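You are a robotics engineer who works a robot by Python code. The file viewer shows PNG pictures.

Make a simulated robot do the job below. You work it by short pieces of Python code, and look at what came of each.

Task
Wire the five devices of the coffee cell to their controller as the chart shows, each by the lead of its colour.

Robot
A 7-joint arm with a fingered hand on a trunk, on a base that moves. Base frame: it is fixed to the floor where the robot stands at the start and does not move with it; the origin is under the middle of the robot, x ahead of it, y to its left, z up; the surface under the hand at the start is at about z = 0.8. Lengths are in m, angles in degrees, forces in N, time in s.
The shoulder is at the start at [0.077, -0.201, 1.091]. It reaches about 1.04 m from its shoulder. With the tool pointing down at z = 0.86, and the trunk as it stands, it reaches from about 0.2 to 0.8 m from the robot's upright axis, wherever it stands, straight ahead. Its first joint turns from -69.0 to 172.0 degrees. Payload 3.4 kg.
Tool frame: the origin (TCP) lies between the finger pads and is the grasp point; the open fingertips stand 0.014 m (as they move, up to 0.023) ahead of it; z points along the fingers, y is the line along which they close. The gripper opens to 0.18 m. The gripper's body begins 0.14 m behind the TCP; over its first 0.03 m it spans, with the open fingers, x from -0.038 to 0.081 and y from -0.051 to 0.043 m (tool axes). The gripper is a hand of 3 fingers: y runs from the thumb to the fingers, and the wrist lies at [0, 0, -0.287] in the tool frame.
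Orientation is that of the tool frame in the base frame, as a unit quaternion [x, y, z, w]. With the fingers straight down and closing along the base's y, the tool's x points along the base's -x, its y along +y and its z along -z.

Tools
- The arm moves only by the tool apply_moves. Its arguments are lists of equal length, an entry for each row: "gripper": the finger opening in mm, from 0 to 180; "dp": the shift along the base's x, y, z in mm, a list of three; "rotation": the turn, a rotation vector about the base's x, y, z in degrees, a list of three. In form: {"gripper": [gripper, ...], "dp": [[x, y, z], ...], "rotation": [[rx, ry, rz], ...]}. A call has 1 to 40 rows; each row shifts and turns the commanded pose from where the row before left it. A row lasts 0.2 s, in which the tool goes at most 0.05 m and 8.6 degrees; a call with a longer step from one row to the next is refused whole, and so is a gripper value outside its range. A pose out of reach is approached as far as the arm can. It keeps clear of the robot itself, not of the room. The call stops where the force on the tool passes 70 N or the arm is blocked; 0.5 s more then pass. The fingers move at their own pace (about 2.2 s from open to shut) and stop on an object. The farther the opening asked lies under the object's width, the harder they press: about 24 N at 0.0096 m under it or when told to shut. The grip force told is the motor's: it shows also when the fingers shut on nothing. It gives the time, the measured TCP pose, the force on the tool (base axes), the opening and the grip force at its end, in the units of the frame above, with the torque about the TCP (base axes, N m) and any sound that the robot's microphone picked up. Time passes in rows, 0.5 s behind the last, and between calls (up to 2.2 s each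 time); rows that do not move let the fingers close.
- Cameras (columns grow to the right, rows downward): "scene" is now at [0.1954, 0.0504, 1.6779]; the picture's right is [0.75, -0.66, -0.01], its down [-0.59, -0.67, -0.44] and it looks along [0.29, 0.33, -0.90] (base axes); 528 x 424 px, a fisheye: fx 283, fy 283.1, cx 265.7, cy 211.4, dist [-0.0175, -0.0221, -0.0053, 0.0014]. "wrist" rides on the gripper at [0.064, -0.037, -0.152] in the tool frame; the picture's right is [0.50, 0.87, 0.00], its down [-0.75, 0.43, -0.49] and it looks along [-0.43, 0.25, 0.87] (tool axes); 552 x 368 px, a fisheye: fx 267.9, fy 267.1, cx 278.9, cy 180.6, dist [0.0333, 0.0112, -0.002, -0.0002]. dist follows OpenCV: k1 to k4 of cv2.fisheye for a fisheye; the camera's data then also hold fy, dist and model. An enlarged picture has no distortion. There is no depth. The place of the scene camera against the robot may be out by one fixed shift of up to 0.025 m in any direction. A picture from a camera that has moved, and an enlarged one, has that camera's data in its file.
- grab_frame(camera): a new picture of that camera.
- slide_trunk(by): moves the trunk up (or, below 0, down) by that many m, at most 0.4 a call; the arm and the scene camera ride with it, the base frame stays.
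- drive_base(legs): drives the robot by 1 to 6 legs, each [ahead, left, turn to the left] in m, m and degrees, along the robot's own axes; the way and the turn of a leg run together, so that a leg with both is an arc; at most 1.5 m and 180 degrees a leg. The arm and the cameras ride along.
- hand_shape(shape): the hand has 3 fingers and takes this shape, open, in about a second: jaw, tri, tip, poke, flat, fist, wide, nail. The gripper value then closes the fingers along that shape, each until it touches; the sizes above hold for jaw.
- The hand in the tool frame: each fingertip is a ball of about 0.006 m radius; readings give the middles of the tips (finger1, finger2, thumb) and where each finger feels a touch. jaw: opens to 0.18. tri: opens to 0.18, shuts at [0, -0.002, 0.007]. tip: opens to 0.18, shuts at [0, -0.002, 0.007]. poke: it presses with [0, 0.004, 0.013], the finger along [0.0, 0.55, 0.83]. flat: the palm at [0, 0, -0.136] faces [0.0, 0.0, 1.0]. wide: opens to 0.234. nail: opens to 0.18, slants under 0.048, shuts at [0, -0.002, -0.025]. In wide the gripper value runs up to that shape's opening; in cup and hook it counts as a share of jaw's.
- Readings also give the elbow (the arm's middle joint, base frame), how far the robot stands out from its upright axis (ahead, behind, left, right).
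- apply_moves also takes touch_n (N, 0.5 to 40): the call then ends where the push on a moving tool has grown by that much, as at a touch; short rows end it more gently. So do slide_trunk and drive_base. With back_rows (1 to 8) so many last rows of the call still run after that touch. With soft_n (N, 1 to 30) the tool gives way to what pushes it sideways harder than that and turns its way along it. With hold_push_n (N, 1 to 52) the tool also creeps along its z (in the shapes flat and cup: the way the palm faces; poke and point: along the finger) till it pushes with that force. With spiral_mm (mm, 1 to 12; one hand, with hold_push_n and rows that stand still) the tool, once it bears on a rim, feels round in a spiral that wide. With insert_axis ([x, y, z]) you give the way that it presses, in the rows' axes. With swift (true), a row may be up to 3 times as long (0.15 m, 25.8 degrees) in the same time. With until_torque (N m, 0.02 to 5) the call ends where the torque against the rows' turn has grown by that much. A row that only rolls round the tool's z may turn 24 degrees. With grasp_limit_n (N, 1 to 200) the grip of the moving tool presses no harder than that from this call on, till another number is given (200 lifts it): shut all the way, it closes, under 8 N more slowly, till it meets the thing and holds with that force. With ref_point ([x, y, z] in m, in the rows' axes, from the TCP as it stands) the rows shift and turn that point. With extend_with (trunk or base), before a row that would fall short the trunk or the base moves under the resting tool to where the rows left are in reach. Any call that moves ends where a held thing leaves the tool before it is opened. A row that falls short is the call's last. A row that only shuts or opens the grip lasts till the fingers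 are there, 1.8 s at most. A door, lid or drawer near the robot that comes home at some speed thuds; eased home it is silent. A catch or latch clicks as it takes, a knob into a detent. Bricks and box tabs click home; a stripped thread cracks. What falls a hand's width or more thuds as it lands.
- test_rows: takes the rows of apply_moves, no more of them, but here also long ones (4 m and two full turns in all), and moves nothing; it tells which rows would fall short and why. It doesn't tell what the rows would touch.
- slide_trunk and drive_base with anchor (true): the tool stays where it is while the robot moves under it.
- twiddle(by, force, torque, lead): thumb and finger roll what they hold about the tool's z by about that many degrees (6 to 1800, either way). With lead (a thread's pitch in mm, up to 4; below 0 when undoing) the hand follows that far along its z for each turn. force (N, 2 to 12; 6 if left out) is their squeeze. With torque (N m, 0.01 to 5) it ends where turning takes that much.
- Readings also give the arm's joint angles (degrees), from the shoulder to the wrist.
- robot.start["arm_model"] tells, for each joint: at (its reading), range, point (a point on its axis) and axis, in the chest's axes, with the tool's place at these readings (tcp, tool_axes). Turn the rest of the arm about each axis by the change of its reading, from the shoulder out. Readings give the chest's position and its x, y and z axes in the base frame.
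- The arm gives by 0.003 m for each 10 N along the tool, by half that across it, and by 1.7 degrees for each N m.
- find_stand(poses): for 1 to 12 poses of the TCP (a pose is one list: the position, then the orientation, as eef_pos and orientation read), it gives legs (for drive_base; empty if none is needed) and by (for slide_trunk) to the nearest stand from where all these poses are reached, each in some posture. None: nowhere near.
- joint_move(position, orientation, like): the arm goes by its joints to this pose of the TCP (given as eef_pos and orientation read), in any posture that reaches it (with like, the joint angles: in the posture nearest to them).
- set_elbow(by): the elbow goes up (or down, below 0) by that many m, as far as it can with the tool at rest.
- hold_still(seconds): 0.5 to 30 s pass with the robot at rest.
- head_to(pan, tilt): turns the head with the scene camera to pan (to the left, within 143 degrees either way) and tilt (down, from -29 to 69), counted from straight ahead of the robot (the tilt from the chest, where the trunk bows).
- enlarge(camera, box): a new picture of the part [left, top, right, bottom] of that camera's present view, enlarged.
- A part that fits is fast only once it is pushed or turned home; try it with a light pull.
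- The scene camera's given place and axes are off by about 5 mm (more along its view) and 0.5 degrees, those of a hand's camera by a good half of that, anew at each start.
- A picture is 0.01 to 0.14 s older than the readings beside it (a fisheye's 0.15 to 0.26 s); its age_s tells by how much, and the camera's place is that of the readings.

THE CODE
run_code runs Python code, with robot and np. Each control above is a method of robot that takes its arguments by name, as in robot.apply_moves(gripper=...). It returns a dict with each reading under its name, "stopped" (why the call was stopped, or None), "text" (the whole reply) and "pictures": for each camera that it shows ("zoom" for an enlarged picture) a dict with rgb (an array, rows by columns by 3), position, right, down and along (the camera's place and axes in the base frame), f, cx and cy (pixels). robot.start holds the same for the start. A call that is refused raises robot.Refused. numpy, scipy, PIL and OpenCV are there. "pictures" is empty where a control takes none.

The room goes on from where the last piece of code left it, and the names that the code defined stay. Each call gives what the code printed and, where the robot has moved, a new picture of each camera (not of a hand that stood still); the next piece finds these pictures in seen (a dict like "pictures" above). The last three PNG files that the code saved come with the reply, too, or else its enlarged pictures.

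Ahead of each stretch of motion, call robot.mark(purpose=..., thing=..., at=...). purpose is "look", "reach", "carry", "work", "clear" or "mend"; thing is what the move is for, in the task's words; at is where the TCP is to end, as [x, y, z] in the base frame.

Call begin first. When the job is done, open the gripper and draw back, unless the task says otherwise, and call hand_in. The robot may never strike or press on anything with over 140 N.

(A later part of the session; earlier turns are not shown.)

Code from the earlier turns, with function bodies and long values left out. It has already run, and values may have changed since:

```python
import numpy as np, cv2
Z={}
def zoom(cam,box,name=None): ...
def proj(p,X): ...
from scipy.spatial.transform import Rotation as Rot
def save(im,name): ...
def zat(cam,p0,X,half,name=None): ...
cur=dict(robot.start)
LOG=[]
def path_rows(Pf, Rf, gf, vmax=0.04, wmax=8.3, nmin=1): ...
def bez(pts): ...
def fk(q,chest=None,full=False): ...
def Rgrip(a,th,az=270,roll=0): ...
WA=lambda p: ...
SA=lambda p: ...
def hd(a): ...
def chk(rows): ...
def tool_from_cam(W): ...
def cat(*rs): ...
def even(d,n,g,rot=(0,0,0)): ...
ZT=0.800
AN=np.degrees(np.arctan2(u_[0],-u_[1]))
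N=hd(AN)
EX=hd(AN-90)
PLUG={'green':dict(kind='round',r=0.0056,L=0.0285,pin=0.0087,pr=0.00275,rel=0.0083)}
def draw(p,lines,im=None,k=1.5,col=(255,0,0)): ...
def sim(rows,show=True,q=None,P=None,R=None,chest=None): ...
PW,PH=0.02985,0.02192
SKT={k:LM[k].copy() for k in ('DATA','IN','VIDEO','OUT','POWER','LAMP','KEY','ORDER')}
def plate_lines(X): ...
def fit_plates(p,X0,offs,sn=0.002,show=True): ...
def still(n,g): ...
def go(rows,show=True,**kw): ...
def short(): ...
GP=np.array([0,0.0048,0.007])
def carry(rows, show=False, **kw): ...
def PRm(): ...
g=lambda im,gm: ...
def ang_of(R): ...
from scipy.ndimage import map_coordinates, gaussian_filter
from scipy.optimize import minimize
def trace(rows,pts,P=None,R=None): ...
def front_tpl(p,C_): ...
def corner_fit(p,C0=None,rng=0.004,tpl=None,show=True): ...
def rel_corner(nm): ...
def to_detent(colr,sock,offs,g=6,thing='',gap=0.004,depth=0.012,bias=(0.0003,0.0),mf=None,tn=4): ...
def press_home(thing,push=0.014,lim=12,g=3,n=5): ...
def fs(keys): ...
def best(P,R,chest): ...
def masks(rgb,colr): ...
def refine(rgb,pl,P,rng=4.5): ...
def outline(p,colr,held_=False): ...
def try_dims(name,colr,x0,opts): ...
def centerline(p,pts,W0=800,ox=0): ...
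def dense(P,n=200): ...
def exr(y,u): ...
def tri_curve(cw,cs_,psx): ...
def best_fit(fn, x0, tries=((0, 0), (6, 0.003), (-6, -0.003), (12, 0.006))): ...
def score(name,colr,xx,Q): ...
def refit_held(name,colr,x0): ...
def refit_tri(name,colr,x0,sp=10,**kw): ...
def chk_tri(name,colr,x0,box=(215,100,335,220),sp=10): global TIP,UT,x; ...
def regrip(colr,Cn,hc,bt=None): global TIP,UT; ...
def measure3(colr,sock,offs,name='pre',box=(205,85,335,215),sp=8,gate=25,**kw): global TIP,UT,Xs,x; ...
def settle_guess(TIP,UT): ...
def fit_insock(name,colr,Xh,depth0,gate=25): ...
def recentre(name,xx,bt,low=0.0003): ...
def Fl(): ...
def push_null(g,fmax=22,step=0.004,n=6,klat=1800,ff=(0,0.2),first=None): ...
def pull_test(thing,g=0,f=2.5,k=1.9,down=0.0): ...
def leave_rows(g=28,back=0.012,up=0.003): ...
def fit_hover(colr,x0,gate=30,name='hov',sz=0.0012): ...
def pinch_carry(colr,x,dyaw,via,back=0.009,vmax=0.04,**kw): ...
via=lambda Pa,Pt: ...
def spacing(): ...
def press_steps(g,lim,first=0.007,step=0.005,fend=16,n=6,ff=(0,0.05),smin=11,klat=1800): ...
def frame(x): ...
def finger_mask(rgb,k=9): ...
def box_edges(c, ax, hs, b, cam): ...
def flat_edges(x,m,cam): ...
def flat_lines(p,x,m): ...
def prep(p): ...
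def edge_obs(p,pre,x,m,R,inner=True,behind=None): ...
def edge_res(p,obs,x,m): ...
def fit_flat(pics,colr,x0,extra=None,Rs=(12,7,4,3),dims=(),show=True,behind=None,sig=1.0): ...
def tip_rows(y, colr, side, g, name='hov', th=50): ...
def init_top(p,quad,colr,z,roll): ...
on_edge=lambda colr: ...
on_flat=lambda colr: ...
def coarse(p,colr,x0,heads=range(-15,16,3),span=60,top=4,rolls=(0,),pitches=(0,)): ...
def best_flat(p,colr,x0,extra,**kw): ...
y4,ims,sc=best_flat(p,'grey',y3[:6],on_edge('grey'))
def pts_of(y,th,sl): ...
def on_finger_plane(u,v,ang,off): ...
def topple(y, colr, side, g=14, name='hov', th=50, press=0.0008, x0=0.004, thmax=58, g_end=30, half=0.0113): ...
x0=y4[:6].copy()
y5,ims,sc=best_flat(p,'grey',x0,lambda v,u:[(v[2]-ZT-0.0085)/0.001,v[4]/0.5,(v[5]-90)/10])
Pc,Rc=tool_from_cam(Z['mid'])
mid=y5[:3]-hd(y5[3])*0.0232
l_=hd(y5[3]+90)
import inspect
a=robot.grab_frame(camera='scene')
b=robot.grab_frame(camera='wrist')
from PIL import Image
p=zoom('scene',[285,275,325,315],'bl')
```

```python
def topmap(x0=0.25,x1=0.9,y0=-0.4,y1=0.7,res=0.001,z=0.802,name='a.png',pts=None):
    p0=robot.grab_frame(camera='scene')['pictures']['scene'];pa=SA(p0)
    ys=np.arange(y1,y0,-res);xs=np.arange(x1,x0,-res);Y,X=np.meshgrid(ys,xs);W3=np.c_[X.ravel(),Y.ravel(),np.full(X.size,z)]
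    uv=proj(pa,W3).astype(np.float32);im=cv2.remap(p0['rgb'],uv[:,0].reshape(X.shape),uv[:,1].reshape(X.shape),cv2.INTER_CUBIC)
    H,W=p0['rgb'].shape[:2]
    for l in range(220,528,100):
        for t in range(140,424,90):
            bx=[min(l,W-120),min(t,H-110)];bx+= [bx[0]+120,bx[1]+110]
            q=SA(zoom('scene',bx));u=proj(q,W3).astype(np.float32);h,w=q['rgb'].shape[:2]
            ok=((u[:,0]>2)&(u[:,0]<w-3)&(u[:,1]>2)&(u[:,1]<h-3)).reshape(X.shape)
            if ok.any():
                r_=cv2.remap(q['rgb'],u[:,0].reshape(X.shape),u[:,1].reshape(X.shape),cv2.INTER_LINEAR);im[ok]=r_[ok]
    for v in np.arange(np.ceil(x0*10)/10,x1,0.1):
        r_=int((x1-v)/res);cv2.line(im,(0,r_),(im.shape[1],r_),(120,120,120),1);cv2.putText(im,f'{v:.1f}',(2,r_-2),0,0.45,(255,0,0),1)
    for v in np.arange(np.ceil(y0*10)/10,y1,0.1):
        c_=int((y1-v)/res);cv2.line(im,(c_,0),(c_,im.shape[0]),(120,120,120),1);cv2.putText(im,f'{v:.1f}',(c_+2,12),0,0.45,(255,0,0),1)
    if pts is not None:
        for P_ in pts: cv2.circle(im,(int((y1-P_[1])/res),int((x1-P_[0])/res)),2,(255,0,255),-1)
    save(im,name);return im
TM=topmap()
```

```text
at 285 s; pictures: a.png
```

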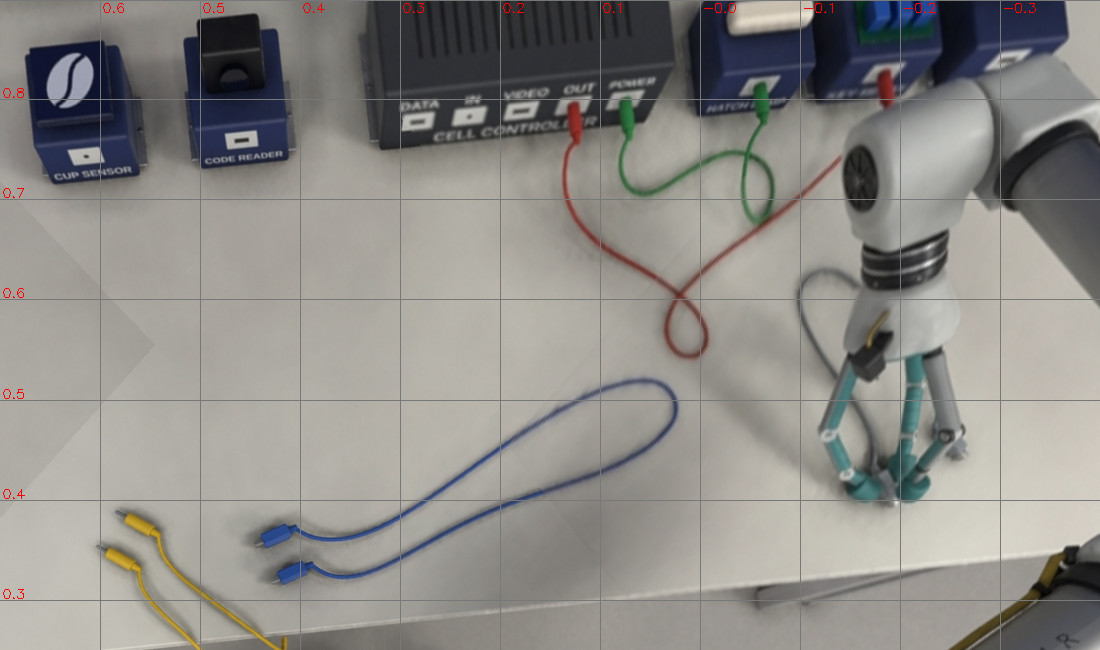

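```python
last=None
for r in LOG:
    if 'fingertips' in r and r.get('shape')=='tip':
        t=(np.array(r['fingertips'])*1000).round(1).tolist()
        tl=[l for l in r['text'].split('\n') if l.startswith('touch:')]
        if r['clock']>175: print(r['clock'],round(r['opening']*1000,1),r['grasp_force'],t,tl[0][:150] if tl else '')
```

```text
176.4 20.7 0.0 [[14.4, 8.3, 6.7], [-14.1, 8.4, 7.2], [0.0, -16.3, 7.2]] touch: [[0.0116, 0.0109, 0.0143], [-0.0113, 0.011, 0.0138], -]
182.2 15.7 2.6 [[10.9, 6.6, 6.5], [-10.7, 6.5, 6.2], [-0.5, -10.9, 5.7]] touch: [[0.0075, 0.007, 0.0075], [-0.007, 0.0076, 0.009], -]
188.5 10.0 0.1 [[9.7, 6.3, 6.6], [-9.9, 5.7, 6.4], [-0.1, -10.8, 6.7]] 
191.9 18.4 0.0 [[14.0, 7.7, 7.0], [-13.5, 7.2, 6.5], [1.0, -16.2, 7.1]] 
193.3 18.4 0.1 [[14.0, 7.7, 7.0], [-13.5, 7.2, 6.5], [1.0, -16.2, 7.1]] 
194.9 0.0 6.2 [[6.0, 3.5, 9.1], [-6.2, 4.3, 9.4], [-0.3, -4.0, 9.6]] 
197.5 0.0 6.0 [[4.6, 4.1, 9.2], [-5.9, 5.3, 8.6], [-0.1, -2.6, 9.5]] 
200.1 19.9 0.1 [[15.4, 9.2, 7.6], [-13.9, 7.8, 7.0], [-0.6, -17.5, 8.2]] 
202.1 19.1 0.1 [[13.7, 7.1, 6.5], [-14.1, 7.2, 7.2], [-0.6, -17.5, 8.2]] touch: [[0.012, 0.0094, 0.0146], [-0.0117, 0.0097, 0.0151], -]
203.4 13.9 2.2 [[11.1, 3.8, 5.9], [-11.4, 4.4, 6.9], [-0.2, -10.9, 6.1]] touch: [[0.0074, 0.0048, 0.0077], [-0.0075, 0.0048, 0.0094], -]
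204.4 13.5 2.1 [[11.6, 5.7, 6.1], [-10.8, 4.9, 7.2], [-0.2, -10.9, 6.1]] touch: [[0.0057, 0.006, 0.007], [-0.0062, 0.0049, 0.0071], -]
207.0 13.5 2.7 [[11.3, 6.3, 5.7], [-10.8, 4.9, 7.2], [-0.2, -10.9, 6.1]] touch: [[0.0051, 0.0062, 0.008], [-0.006, 0.0063, 0.0069], -]
208.6 14.2 3.0 [[10.3, 5.4, 5.7], [-11.3, 4.2, 6.8], [-0.2, -11.7, 7.5]] touch: [[0.0051, 0.0042, 0.006], [-0.0055, 0.0035, 0.0066], [0.001, -0.0059, 0.0087]]
209.1 13.5 5.7 [[10.2, 3.9, 6.0], [-10.1, 4.2, 5.9], [0.1, -11.6, 5.7]] touch: [[0.0064, 0.003, 0.006], [-0.0062, 0.004, 0.0073], [0.0014, -0.0072, 0.0073]]
212.3 11.9 5.5 [[10.1, 4.6, 6.2], [-10.1, 4.2, 5.9], [0.5, -7.9, 5.9]] touch: [[0.006, 0.0036, 0.0056], [-0.006, 0.0043, 0.0059], [0.0011, -0.0046, 0.0082]]
213.4 11.5 4.8 [[10.1, 4.6, 6.2], [-10.1, 4.2, 5.9], [0.5, -7.9, 5.9]] touch: [[0.0055, 0.0051, 0.0064], [-0.0054, 0.0048, 0.0059], [0.0007, -0.0034, 0.0079]]
215.0 10.5 5.2 [[10.1, 4.6, 6.2], [-9.7, 3.7, 7.5], [0.5, -7.9, 5.9]] touch: [[0.0062, 0.004, 0.0057], [-0.0064, 0.003, 0.0058], [0.0001, -0.0037, 0.0073]]
215.8 13.2 0.1 [[10.7, 6.4, 7.2], [-11.5, 6.1, 8.5], [0.3, -13.1, 6.9]] touch: [[0.0057, 0.005, 0.0067], -, -]
216.9 11.0 8.3 [[10.4, 4.1, 7.1], [-8.7, 5.3, 7.4], [-0.1, -9.6, 6.8]] touch: [[0.0062, 0.0026, 0.0062], [-0.0063, 0.0029, 0.0056], [-0.0002, -0.0054, 0.0077]]
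218.7 9.4 11.7 [[8.2, -0.9, 4.9], [-8.0, -2.8, 4.8], [-0.1, -2.2, 3.9]] touch: [[0.0044, 0.0016, 0.0092], [-0.0057, 0.0001, 0.0085], [-0.001, -0.0009, 0.0053]]
220.4 22.3 0.1 [[15.2, 9.5, 6.3], [-15.0, 9.2, 6.3], [0.9, -16.7, 7.3]] 
222.0 0.9 4.4 [[5.5, 3.7, 7.1], [-7.6, 5.5, 8.2], [0.0, -7.5, 6.7]] touch: [[0.0028, 0.0015, 0.008], [-0.0028, 0.0026, 0.0082], [0.0002, -0.0026, 0.0085]]
223.9 3.1 5.9 [[5.6, 4.5, 7.4], [-6.9, 6.8, 8.2], [1.5, -5.8, 6.1]] touch: [[0.0032, 0.0036, 0.0063], [-0.003, 0.0026, 0.0084], [-0.0006, -0.0049, 0.0099]]
224.5 3.1 5.9 [[5.6, 4.5, 7.4], [-6.9, 6.8, 8.2], [1.5, -5.8, 6.1]] touch: [[0.0035, 0.0031, 0.0061], [-0.0022, 0.0036, 0.0078], [-0.0004, -0.003, 0.0087]]
225.3 2.7 6.2 [[5.6, 4.5, 7.4], [-6.9, 6.8, 8.2], [1.5, -5.8, 6.1]] touch: [[0.0029, 0.0038, 0.0067], [-0.0035, 0.0046, 0.0076], [0.0006, -0.0026, 0.0086]]
225.9 2.7 6.5 [[5.6, 4.5, 7.4], [-6.9, 6.8, 8.2], [-0.1, -3.8, 5.9]] touch: [[0.0024, 0.0034, 0.0067], [-0.0047, 0.0043, 0.0088], [0.0011, -0.0028, 0.0095]]
226.7 3.5 6.0 [[6.4, 6.1, 7.4], [-7.1, 6.9, 8.1], [-0.1, -4.0, 4.8]] touch: [[0.0039, 0.0041, 0.0079], [-0.004, 0.0056, 0.0083], [-0.0002, -0.0015, 0.009]]
228.3 0.8 6.2 [[7.3, 4.4, 7.0], [-7.2, 5.0, 7.7], [0.0, -5.5, 6.5]] touch: [[0.0019, 0.0019, 0.0084], [-0.0034, 0.0022, 0.0081], [-0.0002, -0.0027, 0.0084]]
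229.9 27.7 0.1 [[18.1, 10.0, 6.3], [-17.3, 9.6, 6.7], [0.4, -20.7, 7.0]] 
233.6 20.3 0.1 [[14.1, 7.8, 7.3], [-14.7, 8.2, 6.9], [0.2, -16.0, 7.1]] 
235.2 20.8 0.1 [[14.1, 7.8, 7.3], [-14.7, 8.2, 6.9], [0.2, -16.0, 7.1]] touch: [[0.0111, 0.011, 0.0139], [-0.0118, 0.0117, 0.014], -]
241.1 16.1 2.7 [[11.3, 5.0, 5.7], [-10.9, 5.2, 6.2], [0.4, -12.2, 6.0]] touch: [[0.0071, 0.0068, 0.0089], [-0.0076, 0.0074, 0.01], -]
246.6 15.9 1.6 [[11.1, 5.3, 6.4], [-11.2, 5.6, 7.9], [0.4, -12.2, 6.0]] touch: [[0.0059, 0.0069, 0.007], [-0.0055, 0.0067, 0.007], -]
250.6 15.1 1.9 [[9.1, 4.9, 5.6], [-10.8, 4.9, 7.2], [-0.6, -13.9, 7.5]] touch: [-, -, [0.0001, -0.0094, 0.0091]]
251.7 13.6 4.9 [[9.3, 5.3, 5.7], [-9.4, 4.9, 5.9], [-0.7, -13.2, 6.6]] touch: [[0.0048, 0.0026, 0.0057], [-0.0054, 0.003, 0.0057], [0.0001, -0.0089, 0.0078]]
255.8 13.8 5.1 [[9.3, 5.3, 5.7], [-9.4, 4.9, 5.9], [0.2, -11.9, 7.3]] touch: [[0.0054, 0.002, 0.0058], [-0.0067, 0.0022, 0.0051], [0.0003, -0.0074, 0.008]]
256.8 13.8 4.4 [[8.1, 4.8, 6.1], [-9.4, 4.9, 5.9], [0.1, -11.3, 6.5]] touch: [[0.0054, 0.0015, 0.0066], [-0.006, 0.0032, 0.0052], [0.0003, -0.007, 0.0078]]
258.4 13.9 5.0 [[8.1, 4.8, 6.1], [-9.4, 4.9, 5.9], [0.1, -11.3, 6.5]] touch: [[0.0051, 0.002, 0.0056], [-0.0058, 0.0016, 0.005], [0.0001, -0.0078, 0.0079]]
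259.4 14.3 15.4 [[8.0, 6.5, 6.1], [-7.3, 5.9, 5.7], [0.3, -9.2, 5.4]] touch: [[0.0053, 0.004, 0.0054], [-0.0052, 0.0044, 0.0049], [-0.0005, -0.0066, 0.0062]]
260.3 14.2 15.3 [[7.1, 6.0, 6.0], [-7.3, 5.9, 5.7], [0.3, -9.2, 5.4]] touch: [[0.0051, 0.0041, 0.0054], [-0.0049, 0.004, 0.0046], [0.0002, -0.0054, 0.0056]]
261.2 14.2 14.4 [[7.1, 6.0, 6.0], [-8.1, 6.9, 5.9], [-0.6, -8.1, 5.2]] touch: [[0.0039, 0.0052, 0.0048], [-0.0054, 0.005, 0.0049], [-0.001, -0.005, 0.0058]]
261.9 14.1 15.4 [[6.7, 7.2, 6.3], [-8.1, 6.9, 5.9], [-0.4, -7.7, 3.5]] touch: [[0.005, 0.0049, 0.005], [-0.0046, 0.0047, 0.005], [-0.0003, -0.0049, 0.005]]
263.0 13.6 15.6 [[7.9, 5.5, 5.8], [-7.1, 6.4, 5.9], [0.1, -9.4, 4.8]] touch: [[0.0052, 0.0038, 0.0062], [-0.0047, 0.0042, 0.0043], [-0.0002, -0.0062, 0.006]]
264.8 29.6 0.1 [[17.6, 9.9, 7.0], [-17.4, 11.0, 6.5], [0.5, -20.9, 6.3]] 
270.4 34.9 0.1 [[21.1, 11.6, 7.0], [-20.4, 11.5, 7.8], [0.3, -24.0, 7.1]] 
272.8 34.9 0.1 [[21.1, 11.6, 7.0], [-20.2, 10.9, 7.1], [0.3, -24.0, 7.1]] 
275.0 35.2 0.2 [[21.1, 11.6, 7.0], [-20.2, 10.9, 7.1], [0.3, -24.0, 7.1]] touch: [-, [-0.0176, 0.0142, 0.0142], -]
276.2 34.6 0.1 [[21.1, 11.6, 7.0], [-20.1, 11.7, 8.1], [0.3, -24.0, 7.1]] touch: [-, [-0.0268, 0.0195, 0.0073], -]
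277.5 35.1 0.0 [[21.1, 11.6, 7.0], [-20.5, 11.4, 6.9], [0.3, -24.0, 7.1]] 
279.7 34.2 0.0 [[19.3, 11.1, 7.3], [-20.5, 11.4, 6.9], [0.3, -24.0, 7.1]] touch: [[0.0175, 0.0146, 0.0146], -, -]
281.2 34.7 0.0 [[20.6, 11.3, 8.0], [-20.5, 11.4, 6.9], [0.3, -24.0, 7.1]] 
283.2 14.9 0.0 [[11.1, 5.3, 6.5], [-10.8, 6.8, 7.1], [0.4, -14.7, 7.0]] touch: [[0.0087, 0.008, 0.014], -, -]
284.8 15.1 0.0 [[11.9, 7.1, 7.6], [-11.6, 6.8, 6.6], [0.4, -14.7, 7.0]]
at 285 s; pictures: none, as the robot has not moved
```

```python
def Rg2(a,th,roll=0,pit=0):
    return Rot.from_euler('ZY',[a,pit],degrees=True)*Rgrip(0,th,270,roll)
def ss(t,a,b):
    u=np.clip((t-a)/(b-a),0,1);return u*u*(3-2*u)*0.5+u*0.5
def rot2(Ra,A,B,Rb=None,dip=0,sa=(0,0.9),sr=(0.45,0.95),st=(0,1),pdip=0):
    # A,B: (heading, lean, roll, nose-down) at both ends; what is left over of Ra, Rb is blended in
    r0=(Rg2(*A).inv()*Ra).as_rotvec();r1=(Rg2(*B).inv()*Rb).as_rotvec() if Rb is not None else np.zeros(3)
    def f(s):
        t=ss(s,*st);tr=ss(s,*sr)
        return Rg2(A[0]+(B[0]-A[0])*ss(s,*sa),A[1]+(B[1]-A[1])*t-dip*np.sin(np.pi*s**0.8),A[2]+(B[2]-A[2])*tr,A[3]+(B[3]-A[3])*tr+pdip*np.sin(np.pi*tr))*Rot.from_rotvec(r0*(1-s)+r1*s)
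    return f
# points of the hand (tool frame, opening about 11) with their radii
HP=[];
for az in (30,150,270):
    c,s_=np.cos(np.radians(az)),np.sin(np.radians(az))
    HP+=[[0.0575*c,0.0575*s_,-0.068,0.0085],[0.039*c,0.039*s_,-0.022,0.007],[0.018*c,0.018*s_,0.0,0.0095]]
HP+=[[-0.038,0,-0.14,0],[0.081,-0.04,-0.15,0],[0,0.043,-0.14,0],[0,-0.051,-0.14,0],[0,0,-0.287,0.06]]
HP=np.array(HP)
def lowest(rows,P=None,R=None):
    T=trace(rows,HP[:,:3],P,R);return (T[...,2]-HP[:,3]-ZT)
Pa,Ra=PRm();print(ang_of(Ra))
for th in (60,68,75):
    Rb=Rg2(AN,th,-90,13);Pt=SKT['DATA']-N*0.04+[0,0,0.007]-Rb.apply(GP)
    for dip in (10,25):
        via=[Pa+[0,0.02,0.09],Pt-N*0.2+EX*0.1+[0,0,0.08],Pt-N*0.07+[0,0,0.02]]
        rows=path_rows(bez([Pa,*via,Pt]),rot2(Ra,(ang_of(Ra)[0],50,0,0),(AN,th,-90,13),dip=dip),lambda s:6,0.035)
        print(th,dip);chk(rows);Q=sim(rows);print('lowest',np.round(lowest(rows).min(1)*1000))
```

```text
(np.float64(-150.4270848180753), np.float64(49.779330640201366), array([-0.    ,  0.0026, -0.0031]))
60 10
29 rows: every row is in reach
err 0.0 max step [2. 4. 2. 6. 5. 2. 7.] 
 min [ 119.  -10. -136.   79. -136.   96.   43.] 
 max [ 132.   57. -122.  114.  -86.  115.  163.] 
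 end [ 119.   -8. -135.   96. -136.   96.   43.]
lowest [14. 26. 40. 54. 63. 71. 76. 80. 82. 84. 84. 83. 81. 78. 75. 72. 68. 65. 59. 54. 49. 44. 39. 33. 27. 21. 16. 11.  9.]
60 25
31 rows: every row is in reach
err 0.0 max step [3. 5. 2. 6. 6. 2. 7.] 
 min [ 119.  -10. -136.   79. -136.   96.   43.] 
 max [ 132.   63. -116.  113.  -86.  114.  164.] 
 end [ 119.   -8. -135.   96. -136.   96.   43.]
lowest [11. 20. 33. 47. 58. 67. 74. 79. 82. 85. 86. 86. 85. 82. 80. 77. 74. 70. 67. 63. 59. 54. 49. 44. 39. 32. 26. 20. 15. 11.  9.]
68 10
30 rows: every row is in reach
err 0.0002 max step [2. 4. 2. 5. 5. 2. 7.] 
 min [ 122.   -7. -137.   79. -142.   92.   47.] 
 max [ 132.   57. -124.  113.  -86.  115.  163.] 
 end [ 122.   -5. -137.  103. -142.   92.   47.]
lowest [14. 26. 40. 53. 63. 70. 75. 79. 82. 83. 84. 83. 81. 79. 76. 73. 70. 65. 60. 55. 51. 46. 41. 35. 29. 24. 20. 16. 12.  9.]
68 25
31 rows: every row is in reach
err 0.0 max step [3. 4. 2. 6. 6. 2. 7.] 
 min [ 121.   -8. -137.   79. -142.   92.   47.] 
 max [ 132.   62. -117.  113.  -86.  114.  164.] 
 end [ 121.   -4. -137.  104. -142.   92.   47.]
lowest [11. 20. 33. 48. 59. 68. 74. 79. 82. 85. 86. 86. 84. 82. 79. 76. 73. 69. 66. 62. 57. 52. 47. 42. 36. 30. 25. 20. 16. 12.  9.]
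75 10
30 rows: every row is in reach
err 0.0004 max step [2. 4. 2. 5. 6. 2. 7.] 
 min [ 122.   -5. -139.   79. -149.   88.   50.] 
 max [ 132.   57. -126.  114.  -86.  115.  163.] 
 end [ 124.   -2. -139.  109. -149.   88.   50.]
lowest [14. 26. 40. 53. 63. 70. 75. 79. 82. 83. 84. 83. 81. 78. 76. 73. 68. 63. 58. 53. 49. 43. 37. 32. 27. 23. 19. 16. 12.  9.]
75 25
31 rows: every row is in reach
err 0.0 max step [3. 4. 2. 6. 6. 2. 7.] 
 min [ 122.   -6. -139.   79. -149.   88.   50.] 
 max [ 132.   62. -118.  113.  -86.  114.  164.] 
 end [ 123.   -2. -139.  109. -149.   88.   50.]
lowest [12. 21. 34. 49. 60. 68. 75. 79. 82. 84. 85. 85. 83. 81. 78. 75. 72. 69. 65. 60. 55. 50. 45. 40. 34. 28. 23. 19. 15. 12.  9.]
at 285 s; pictures: scene, wrist
```

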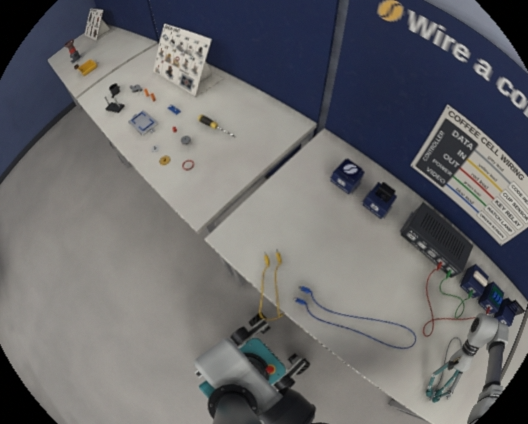

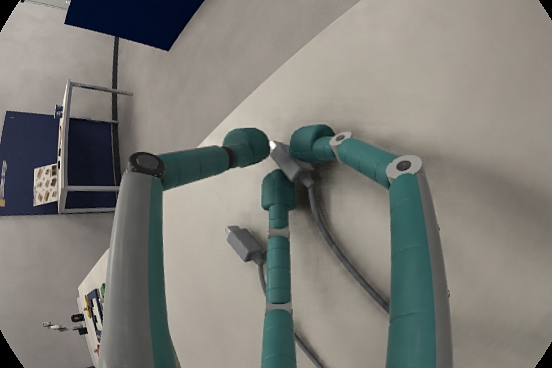

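```python
def armpts(q):
    P,Rt,pts,axs=fk(q,None,True);return pts,axs
pts,axs=armpts(Q[-1]);print(np.round(pts,3));print(np.round(axs,2))
print('min z of joints 4..7 along path',np.round(np.min([armpts(q)[0][3:,2] for q in Q],0),3))
Z['mid2']=zoom('wrist',[235,115,335,215])
y,ims,sc=fit_flat([WA(Z['mid2'])],'grey',y5,on_edge('grey'),Rs=(5,3));save(ims[0],'a.png');print(y5)
Pc,Rc=tool_from_cam(Z['mid2']);u,s_,up=frame(y)
c=Pc+Rc.apply([0,0.0056,0.007]);d=c-y[:3];print('pinch line: from rear',(d@u+0.0369)*1000,'lateral',d@np.cross([0,0,1],u)*1000,'z',(c[2]-ZT)*1000)
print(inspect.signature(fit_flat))
```

```text
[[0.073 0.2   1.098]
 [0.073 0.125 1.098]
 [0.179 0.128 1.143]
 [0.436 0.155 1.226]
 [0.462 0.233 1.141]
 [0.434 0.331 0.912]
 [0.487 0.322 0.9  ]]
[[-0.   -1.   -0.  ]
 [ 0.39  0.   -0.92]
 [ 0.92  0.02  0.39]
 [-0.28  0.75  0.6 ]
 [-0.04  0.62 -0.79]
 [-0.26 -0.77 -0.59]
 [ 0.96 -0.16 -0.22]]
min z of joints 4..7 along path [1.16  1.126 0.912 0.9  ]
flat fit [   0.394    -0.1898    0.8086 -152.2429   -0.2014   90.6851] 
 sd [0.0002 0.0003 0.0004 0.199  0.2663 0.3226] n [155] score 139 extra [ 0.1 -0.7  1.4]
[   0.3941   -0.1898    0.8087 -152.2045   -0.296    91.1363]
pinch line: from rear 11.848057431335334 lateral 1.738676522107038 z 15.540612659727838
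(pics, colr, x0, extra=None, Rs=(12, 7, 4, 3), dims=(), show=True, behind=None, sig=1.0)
at 285 s; pictures: a.png
```

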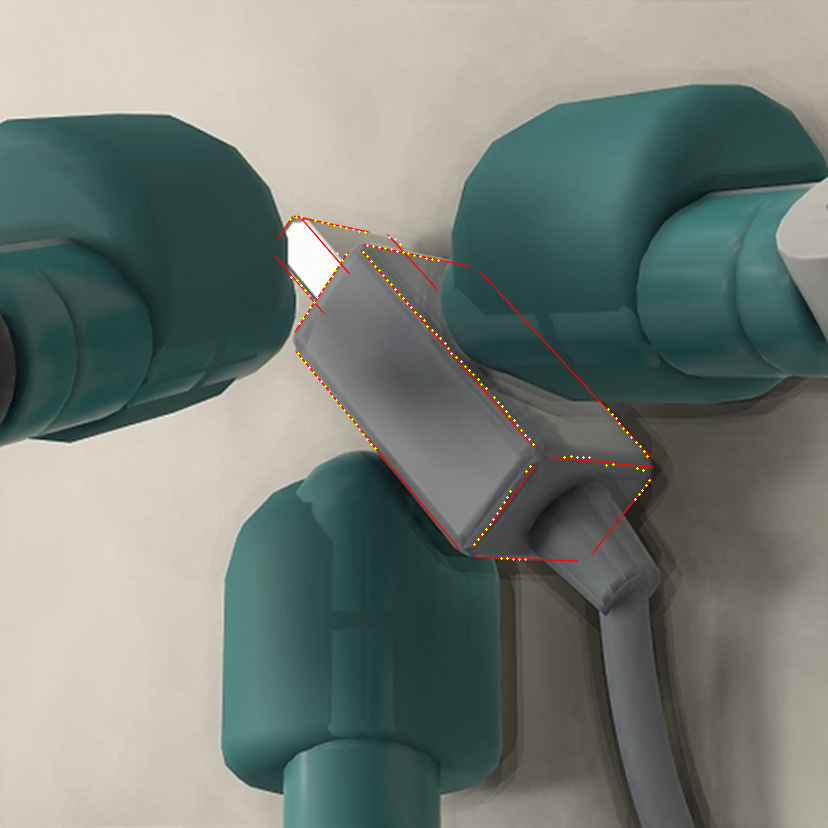

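```python
GF=np.array([0,0.0056,0.007])   # middle of the pinch line on a plug that stands on edge
def edge_target(y,colr,th=50,skew=8,back=0.009,z=0.0087):
    m=PLUG[colr];R=Rgrip(y[3]+skew,th,270);c=y[:3]-hd(y[3])*(m['pin']+m['L']-back);c[2]=ZT+z
    return c-R.apply(GF),R
Pt,Rt=edge_target(y,'grey')
rv=np.degrees((Rt*Rc.inv()).as_rotvec());d=Pt-Pc;print(d*1000,rv)
rows=cat(even([d[0],d[1],d[2]*0.3],1,14,rv),even([0,0,d[2]*0.7],2,14),still(4,6))
print(np.round(lowest(rows)[-1]*1000,1))
robot.mark(purpose="reach",thing="grey plug",at=list(Pt))
go(rows,False,grasp_limit_n=5);short()
Z['closed']=zoom('wrist',[235,115,335,215])
y6,ims,sc=best_flat(WA(Z['closed']),'grey',y,on_edge('grey'),heads=(-4,0,4,8),span=30);save(ims[0],'a.png')
def in_hand(name,y,colr):
    Pc,Rc=tool_from_cam(Z[name]);m=PLUG[colr];u,s_,up=frame(y);U=Rc.inv().apply(u);S=Rc.inv().apply(s_);T=Rc.inv().apply(y[:3]-Pc)
    print('lean',round(np.degrees(np.arctan2(U[2],-U[1])),1),'skew',round(np.degrees(np.arcsin(U[0])),1),'roll skew',round(np.degrees(np.arcsin(S[0])),1),'pinch from rear',round((m['pin']+m['L']+(GF-T)@U)*1000,1),'off the axis',round((GF-T)@S*1000,1),round((GF-T)@Rc.inv().apply(up)*1000,1))
    return T,Rc.inv()*Rot.from_euler('ZYX',[y[3],-y[4],y[5]],degrees=True)
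TF,RF=in_hand('closed',y6,'grey')
```

```text
[ 1.6413  3.0844 -6.8473] [-0.3159  0.06    6.1846]
[ 30.6   9.6   1.   30.6   9.6   1.   96.6  54.4  21.7 107.4 144.4  74.4 146.4 141.9]
 t 287.5 P [0.4214, -0.175, 0.8186] F [0.9, 0.0, 1.0] open 0.0131 grip 4.4 tips [[10.1, 4.7, 6.7], [-9.7, 6.4, 6.9], [-0.1, -10.9, 5.9]] ['mean force: [-0.19, 0.01, 0.98]', 'touch: [[0.0056, 0.0052, 0.0067], [-0.0053, 0.0049, 0.0058], [-0.0006, -0.0079, 0.0092]]'] 
flat fit [   0.3954   -0.1889    0.8104 -149.6883   -0.0506   89.8037] 
 sd [0.0002 0.0003 0.0004 0.2776 0.2558 0.3075] n [89] score 82 extra [ 1.9 -0.2 -0.4]
lean 50.2 skew 5.5 roll skew -0.6 pinch from rear 10.5 off the axis -0.8 -1.6
at 287 s; pictures: scene, wrist, a.png
```

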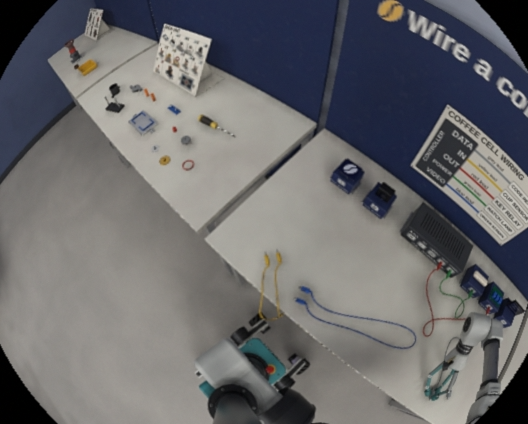

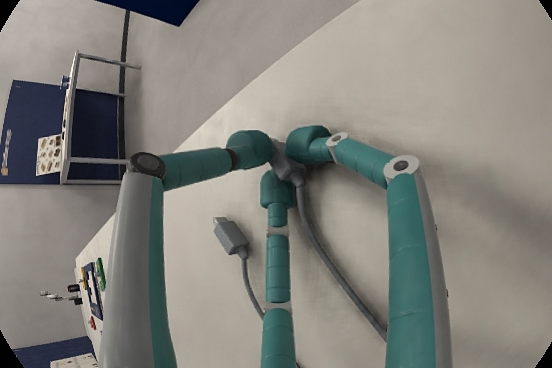

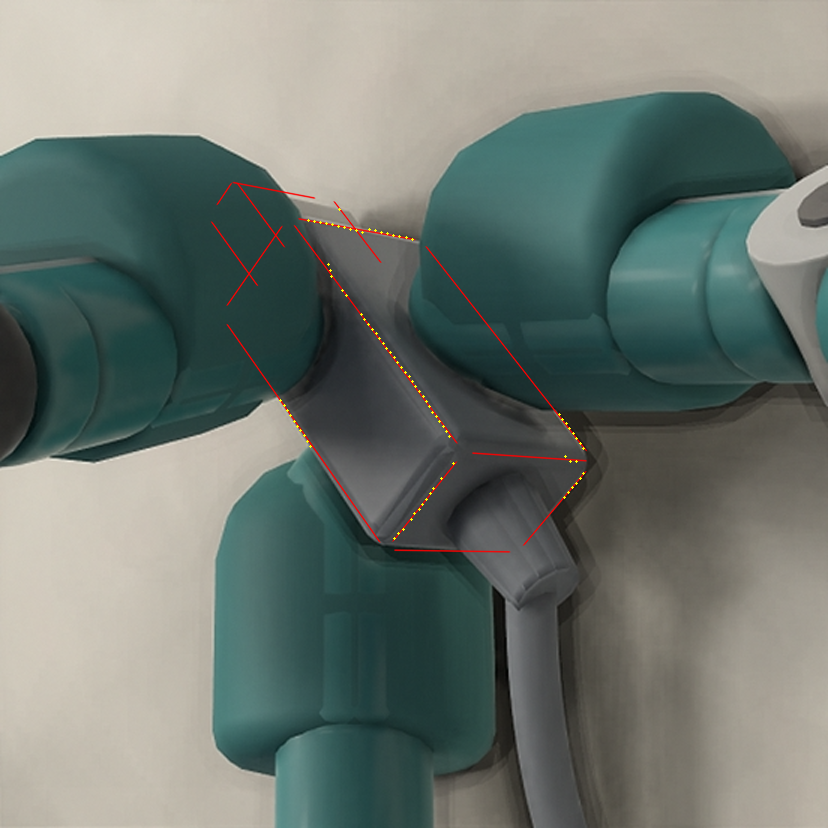

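```python
def held_extra(name,colr,T0,R0,st=0.003,sr=8,sx=0.0004,mid=None):
    Pc,Rc=tool_from_cam(Z[name]);m=PLUG[colr];c=Pc+Rc.apply(GF if mid is None else mid);b0=(T0-GF)@R0.apply([1,0,0])
    def ex_(v,u):
        u,s_,up=frame(v);d=c-v[:3];Rv=Rc.inv()*Rot.from_euler('ZYX',[v[3],-v[4],v[5]],degrees=True);e=np.degrees((R0.inv()*Rv).as_rotvec())
        return [d@up/sx,d@s_/st,(d@u+b0)/st,e[0]/3,e[1]/4,e[2]/sr]
    return ex_
def y_from(Pc,Rc,T,R):
    e=(Rc*R).as_euler('ZYX',degrees=True);return np.r_[Pc+Rc.apply(T),e[0],-e[1],e[2]]
y6,ims,sc=fit_flat([WA(Z['closed'])],'grey',y6,held_extra('closed','grey',TF,RF),Rs=(4,3));TF,RF=in_hand('closed',y6,'grey')
Pa,Ra=PRm();a0=ang_of(Ra)[0]
Bq=(AN,58,-90,13);Rb=Rg2(*Bq);Pt=SKT['DATA']-N*(0.028+0.022)+[0,0,0.008]-Rb.apply(GF)
via=[Pa+[0,0.02,0.09],Pt-N*0.2+EX*0.1+[0,0,0.08],Pt-N*0.07+[0,0,0.02]]
rows=cat(path_rows(bez([Pa,*via,Pt]),rot2(Ra,(a0,50,0,0),Bq,dip=14),lambda s:6,0.035),still(1,6))
ok=chk(rows);Q=sim(rows);print('lowest',np.round(lowest(rows).min(1)*1000))
if ok:
    robot.mark(purpose="carry",thing="grey plug to the DATA socket, turned level on the way",at=list(Pt))
    s=carry(rows);short();print(s,cur['joint angles'])
    Z['pre']=zoom('wrist',[205,85,335,215]);save(g(Z['pre']['rgb'],0.8),'a.png')
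```

```text
flat fit [   0.3952   -0.1896    0.8093 -149.6049   -0.8363   89.3811] 
 sd [0.0002 0.0003 0.0005 0.2982 0.4903 0.4208] n [92] score 75 extra [-3.1 -0.  -0.2 -0.1  0.  -0.1]
lean 51.0 skew 5.4 roll skew -1.0 pinch from rear 10.0 off the axis -0.1 -1.3
30 rows: every row is in reach
err 0.0 max step [2. 4. 2. 6. 5. 2. 7.] 
 min [ 118.  -11. -136.   83. -134.   97.   43.] 
 max [ 132.   58. -119.  117.  -89.  113.  163.] 
 end [ 118.   -8. -134.   96. -134.   98.   43.]
lowest [ 8. 19. 34. 48. 59. 67. 73. 77. 80. 82. 83. 82. 80. 78. 75. 72. 68. 65. 61. 55. 50. 45. 41. 34. 28. 22. 17. 12. 10. 10.]
 t 293.8 P [0.7008, 0.284, 0.8482] F [0.2, -0.4, 0.0] open 0.0126 grip 5.1 tips [[10.1, 5.2, 7.1], [-10.9, 6.4, 7.0], [-0.4, -10.9, 7.2]] ['touch: [[0.0063, 0.0058, 0.0066], [-0.0066, 0.0065, 0.0065], [0.0005, -0.006, 0.009]]'] 
ok [121.6, -9.4, -135.3, 97.2, -132.1, 97.8, 45.3]
at 294 s; pictures: scene, wrist, a.png
```

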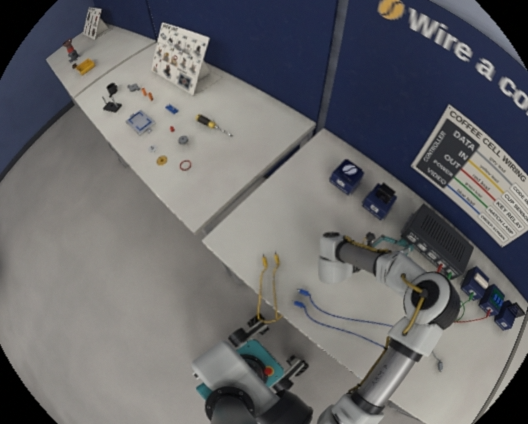

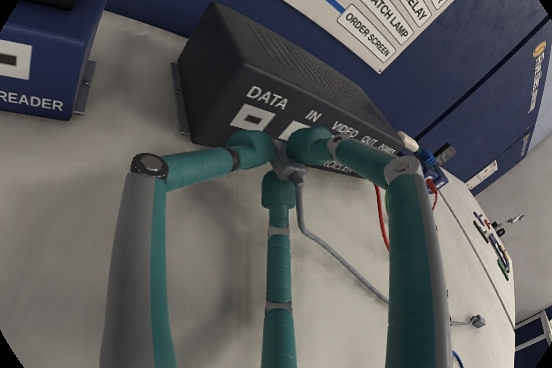

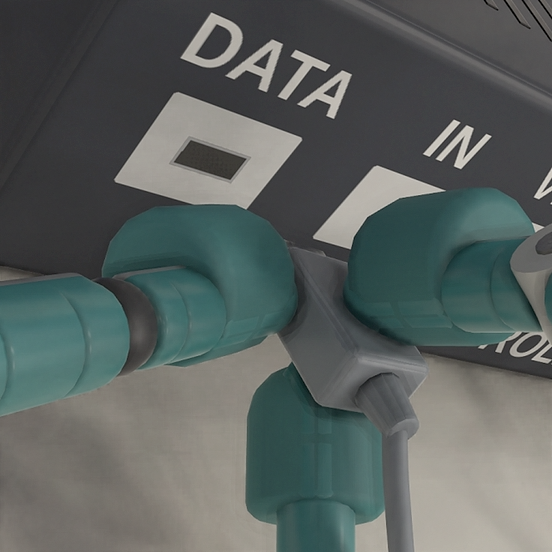

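```python
Z['preb']=zoom('wrist',[232,105,324,197])
Pc,Rc=tool_from_cam(Z['preb']);y0=y_from(Pc,Rc,TF,RF);print(y0)
res=[]
for dl in (0,5,10,15):
    Rr=Rot.from_euler('x',-dl,degrees=True);T0=GF+Rr.apply(TF-GF);R0=Rr*RF
    ex_=held_extra('preb','grey',T0,R0,sx=0.001)
    res.append(fit_flat([WA(Z['preb'])],'grey',y_from(Pc,Rc,T0,R0),ex_,Rs=(14,9,5,3),show=False));print(dl,round(res[-1][2]),np.round(res[-1][0],4))
y7,ims,sc=max(res,key=lambda t:t[2]);TF2,RF2=in_hand('preb',y7,'grey')
pw=WA(zoom('wrist',[190,60,350,220]));Xs,PT_=fit_plates(WA(Z['pre']),SKT['DATA'],[0])
save(draw(WA(Z['preb']),plate_lines(Xs),ims[0],col=(0,120,255)),'a.png')
save(g(zoom('wrist',[225,88,289,152])['rgb'],0.7),'b.png')
```

```text
[ 0.7312  0.2826  0.8451 12.8561 -7.2336  0.6341]
0 82 [ 0.7314  0.2815  0.8451 11.6576 -7.0893  1.7648]
5 104 [ 0.7312  0.2802  0.845   7.2763 -8.4141  0.6005]
10 102 [ 0.7311  0.2789  0.8451  4.0754 -8.583  -1.3885]
15 102 [ 0.731   0.2781  0.8453  1.8541 -8.6091 -3.0291]
lean 56.6 skew 4.3 roll skew 0.2 pinch from rear 10.5 off the axis -0.4 -1.7
socket [0.754  0.2871 0.8416] n 0.7791 spacing 1.0 rot [-0.17  0.1  -0.61] pts [[14, 15, 15, 9]] med mm 0.007
at 294 s; pictures: a.png, b.png
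```

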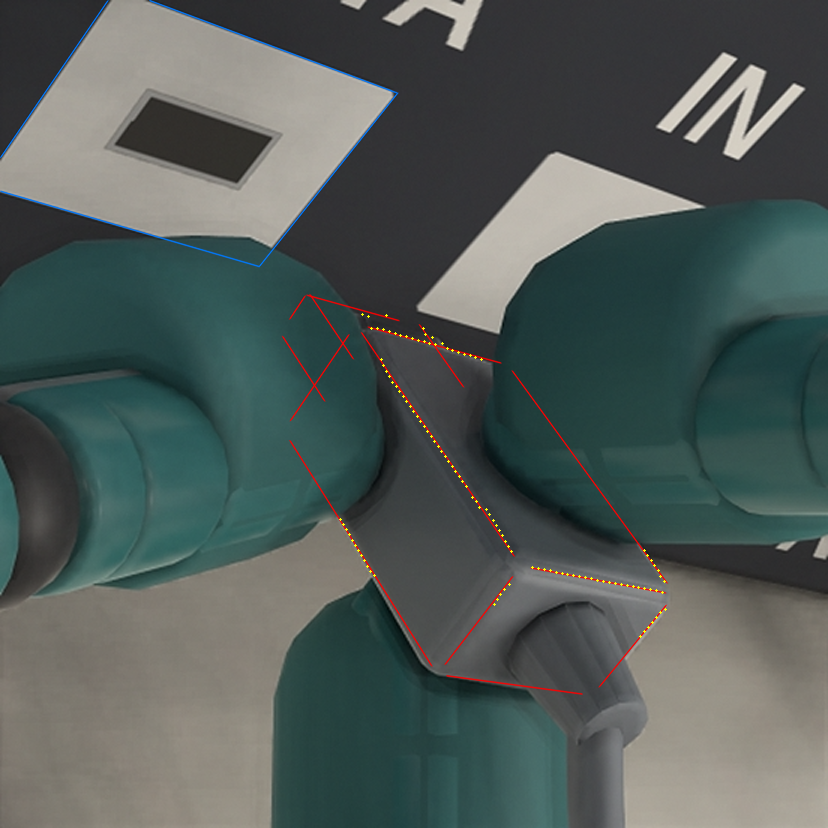

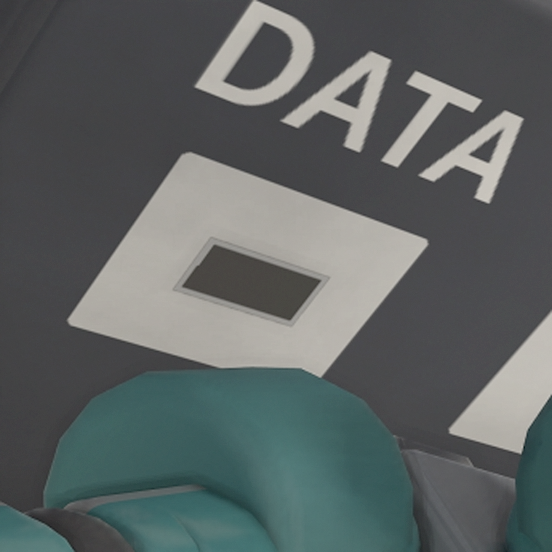

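```python
p0=robot.grab_frame(camera='scene')['pictures']['scene']
ps=zat('scene',p0,SKT['DATA']-N*0.03,30,'spre');pa=SA(ps)
im=draw(pa,plate_lines(Xs),col=(0,120,255));im=draw(pa,flat_lines(pa,y7,PLUG['grey']),im);save(im,'a.png')
save(g(ps['rgb'],0.8),'b.png')
TM=topmap(name='c.png')
r_=Xs-WA(Z['pre'])['position'];r_/=np.linalg.norm(r_);print('wrist ray',r_@N,r_@EX,r_[2])
r_=Xs-pa['position'];r_/=np.linalg.norm(r_);print('scene ray',r_@N,r_@EX,r_[2])
```

```text
wrist ray 0.695401616194241 0.5560433518672769 -0.45522783640572895
scene ray 0.5493886831237551 0.15336650220980572 -0.8213712868462567
at 294 s; pictures: a.png, b.png, c.png
```

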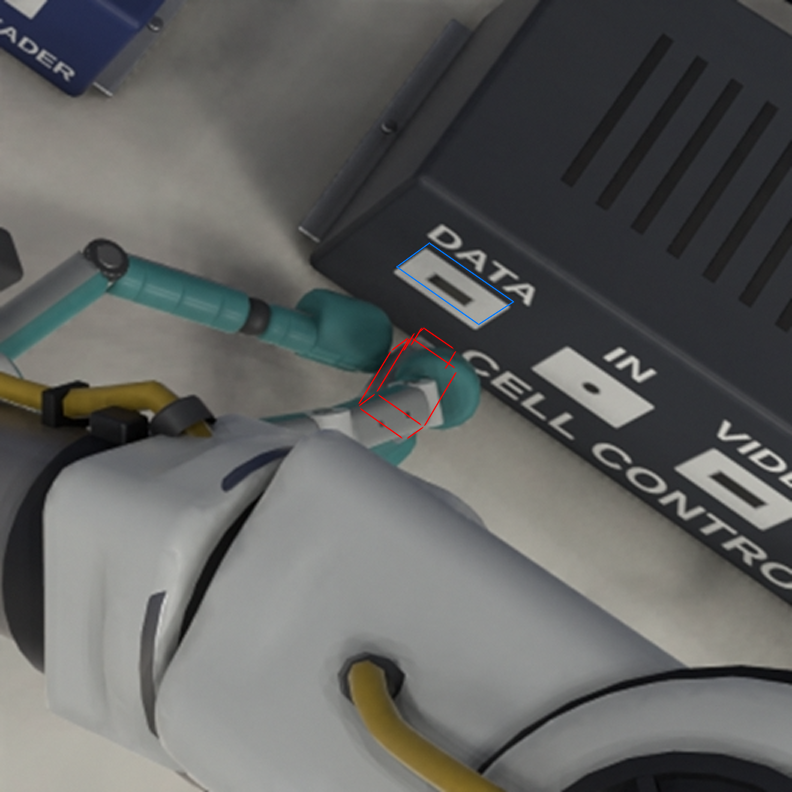

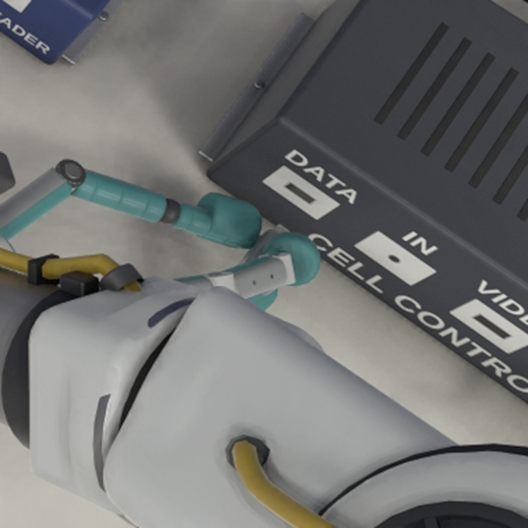

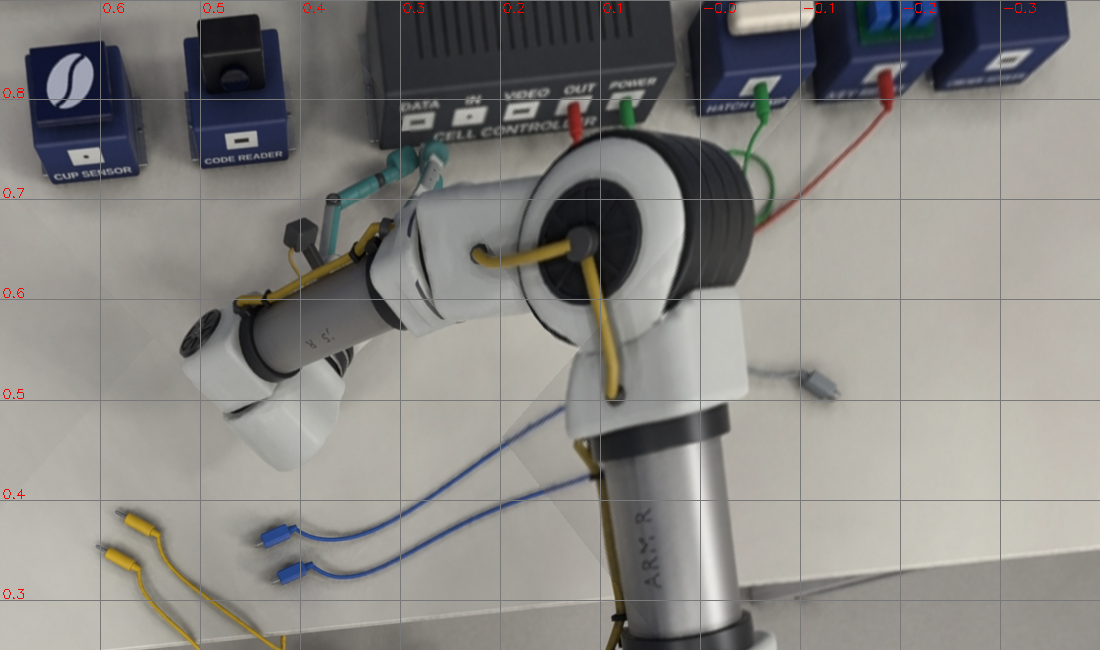

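```python
def crop_draw(p,X,half,lines_list,k=6,gm=0.8):
    u,v=proj(p,X);l,t=int(u-half),int(v-half);sub=g(p['rgb'],gm)[t:t+2*half,l:l+2*half]
    im=cv2.resize(sub,None,fx=k,fy=k,interpolation=cv2.INTER_CUBIC);raw=im.copy()
    for lines,col in lines_list:
        for L in lines:
            uv=(proj(p,np.array(L))-[l,t]+0.5)*k-0.5;cv2.polylines(im,[np.round(uv*16).astype(np.int32)],False,col,1,cv2.LINE_AA,4)
    return raw,im
def scene_on(ps,Xs,offs=(0,)):
    # shift the head camera so that the socket plate lies where the wrist camera has it
    pa=SA(ps);best_=None
    f=cv2.GaussianBlur(ps['rgb'].astype(np.float32).mean(2),(0,0),0.8)
    def sc(d):
        s_=0
        for o in offs:
            X=Xs+EX*o
            for sg in (1,-1):
                t=np.linspace(-0.85,0.85,14)[:,None]
                for e,n,ha,hb in ((EX,np.array([0,0,1.]),PW/2,PH/2),(np.array([0,0,1.]),EX,PH/2,PW/2)):
                    c=X+n*hb*sg+e*t*ha;a=proj(pa,c);b=proj(pa,c+n*sg*0.001);nn=(b-a);ee=proj(pa,X+e*0.001)-proj(pa,X);nn-=np.outer(nn@ee,ee)/(ee@ee);nn/=np.linalg.norm(nn,axis=1)[:,None]
                    s_+=np.minimum(map_coordinates(f,(a+d-nn*1.2)[:,::-1].T,order=1)-map_coordinates(f,(a+d+nn*1.2)[:,::-1].T,order=1),120).sum()
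        return s_
    c=max(((sc(np.array([i,j],float)),i,j) for i in range(-20,21,2) for j in range(-20,21,2)))
    d=minimize(lambda d:-sc(d),np.array(c[1:],float),method='Nelder-Mead',options=dict(initial_simplex=np.array(c[1:],float)+np.array([[0,0],[1,0],[0,1]]))).x
    q=dict(pa);q['cx']=pa['cx']+d[0];q['cy']=pa['cy']+d[1];print('head picture shift px',np.round(d,1));return q
sq=scene_on(ps,Xs)
wr=y7[:3]-WA(Z['preb'])['position'];wr/=np.linalg.norm(wr)
y8=y7.copy();y8[:3]+=wr*0.004
raw,im=crop_draw(sq,y7[:3]+N*0.003,70,[(plate_lines(Xs),(0,120,255)),(flat_lines(sq,y7,PLUG['grey']),(255,0,0)),(flat_lines(sq,y8,PLUG['grey']),(0,255,0))])
save(raw,'a.png');save(im,'b.png')
```

```text
head picture shift px [-2.3  3.4]
at 294 s; pictures: a.png, b.png
```

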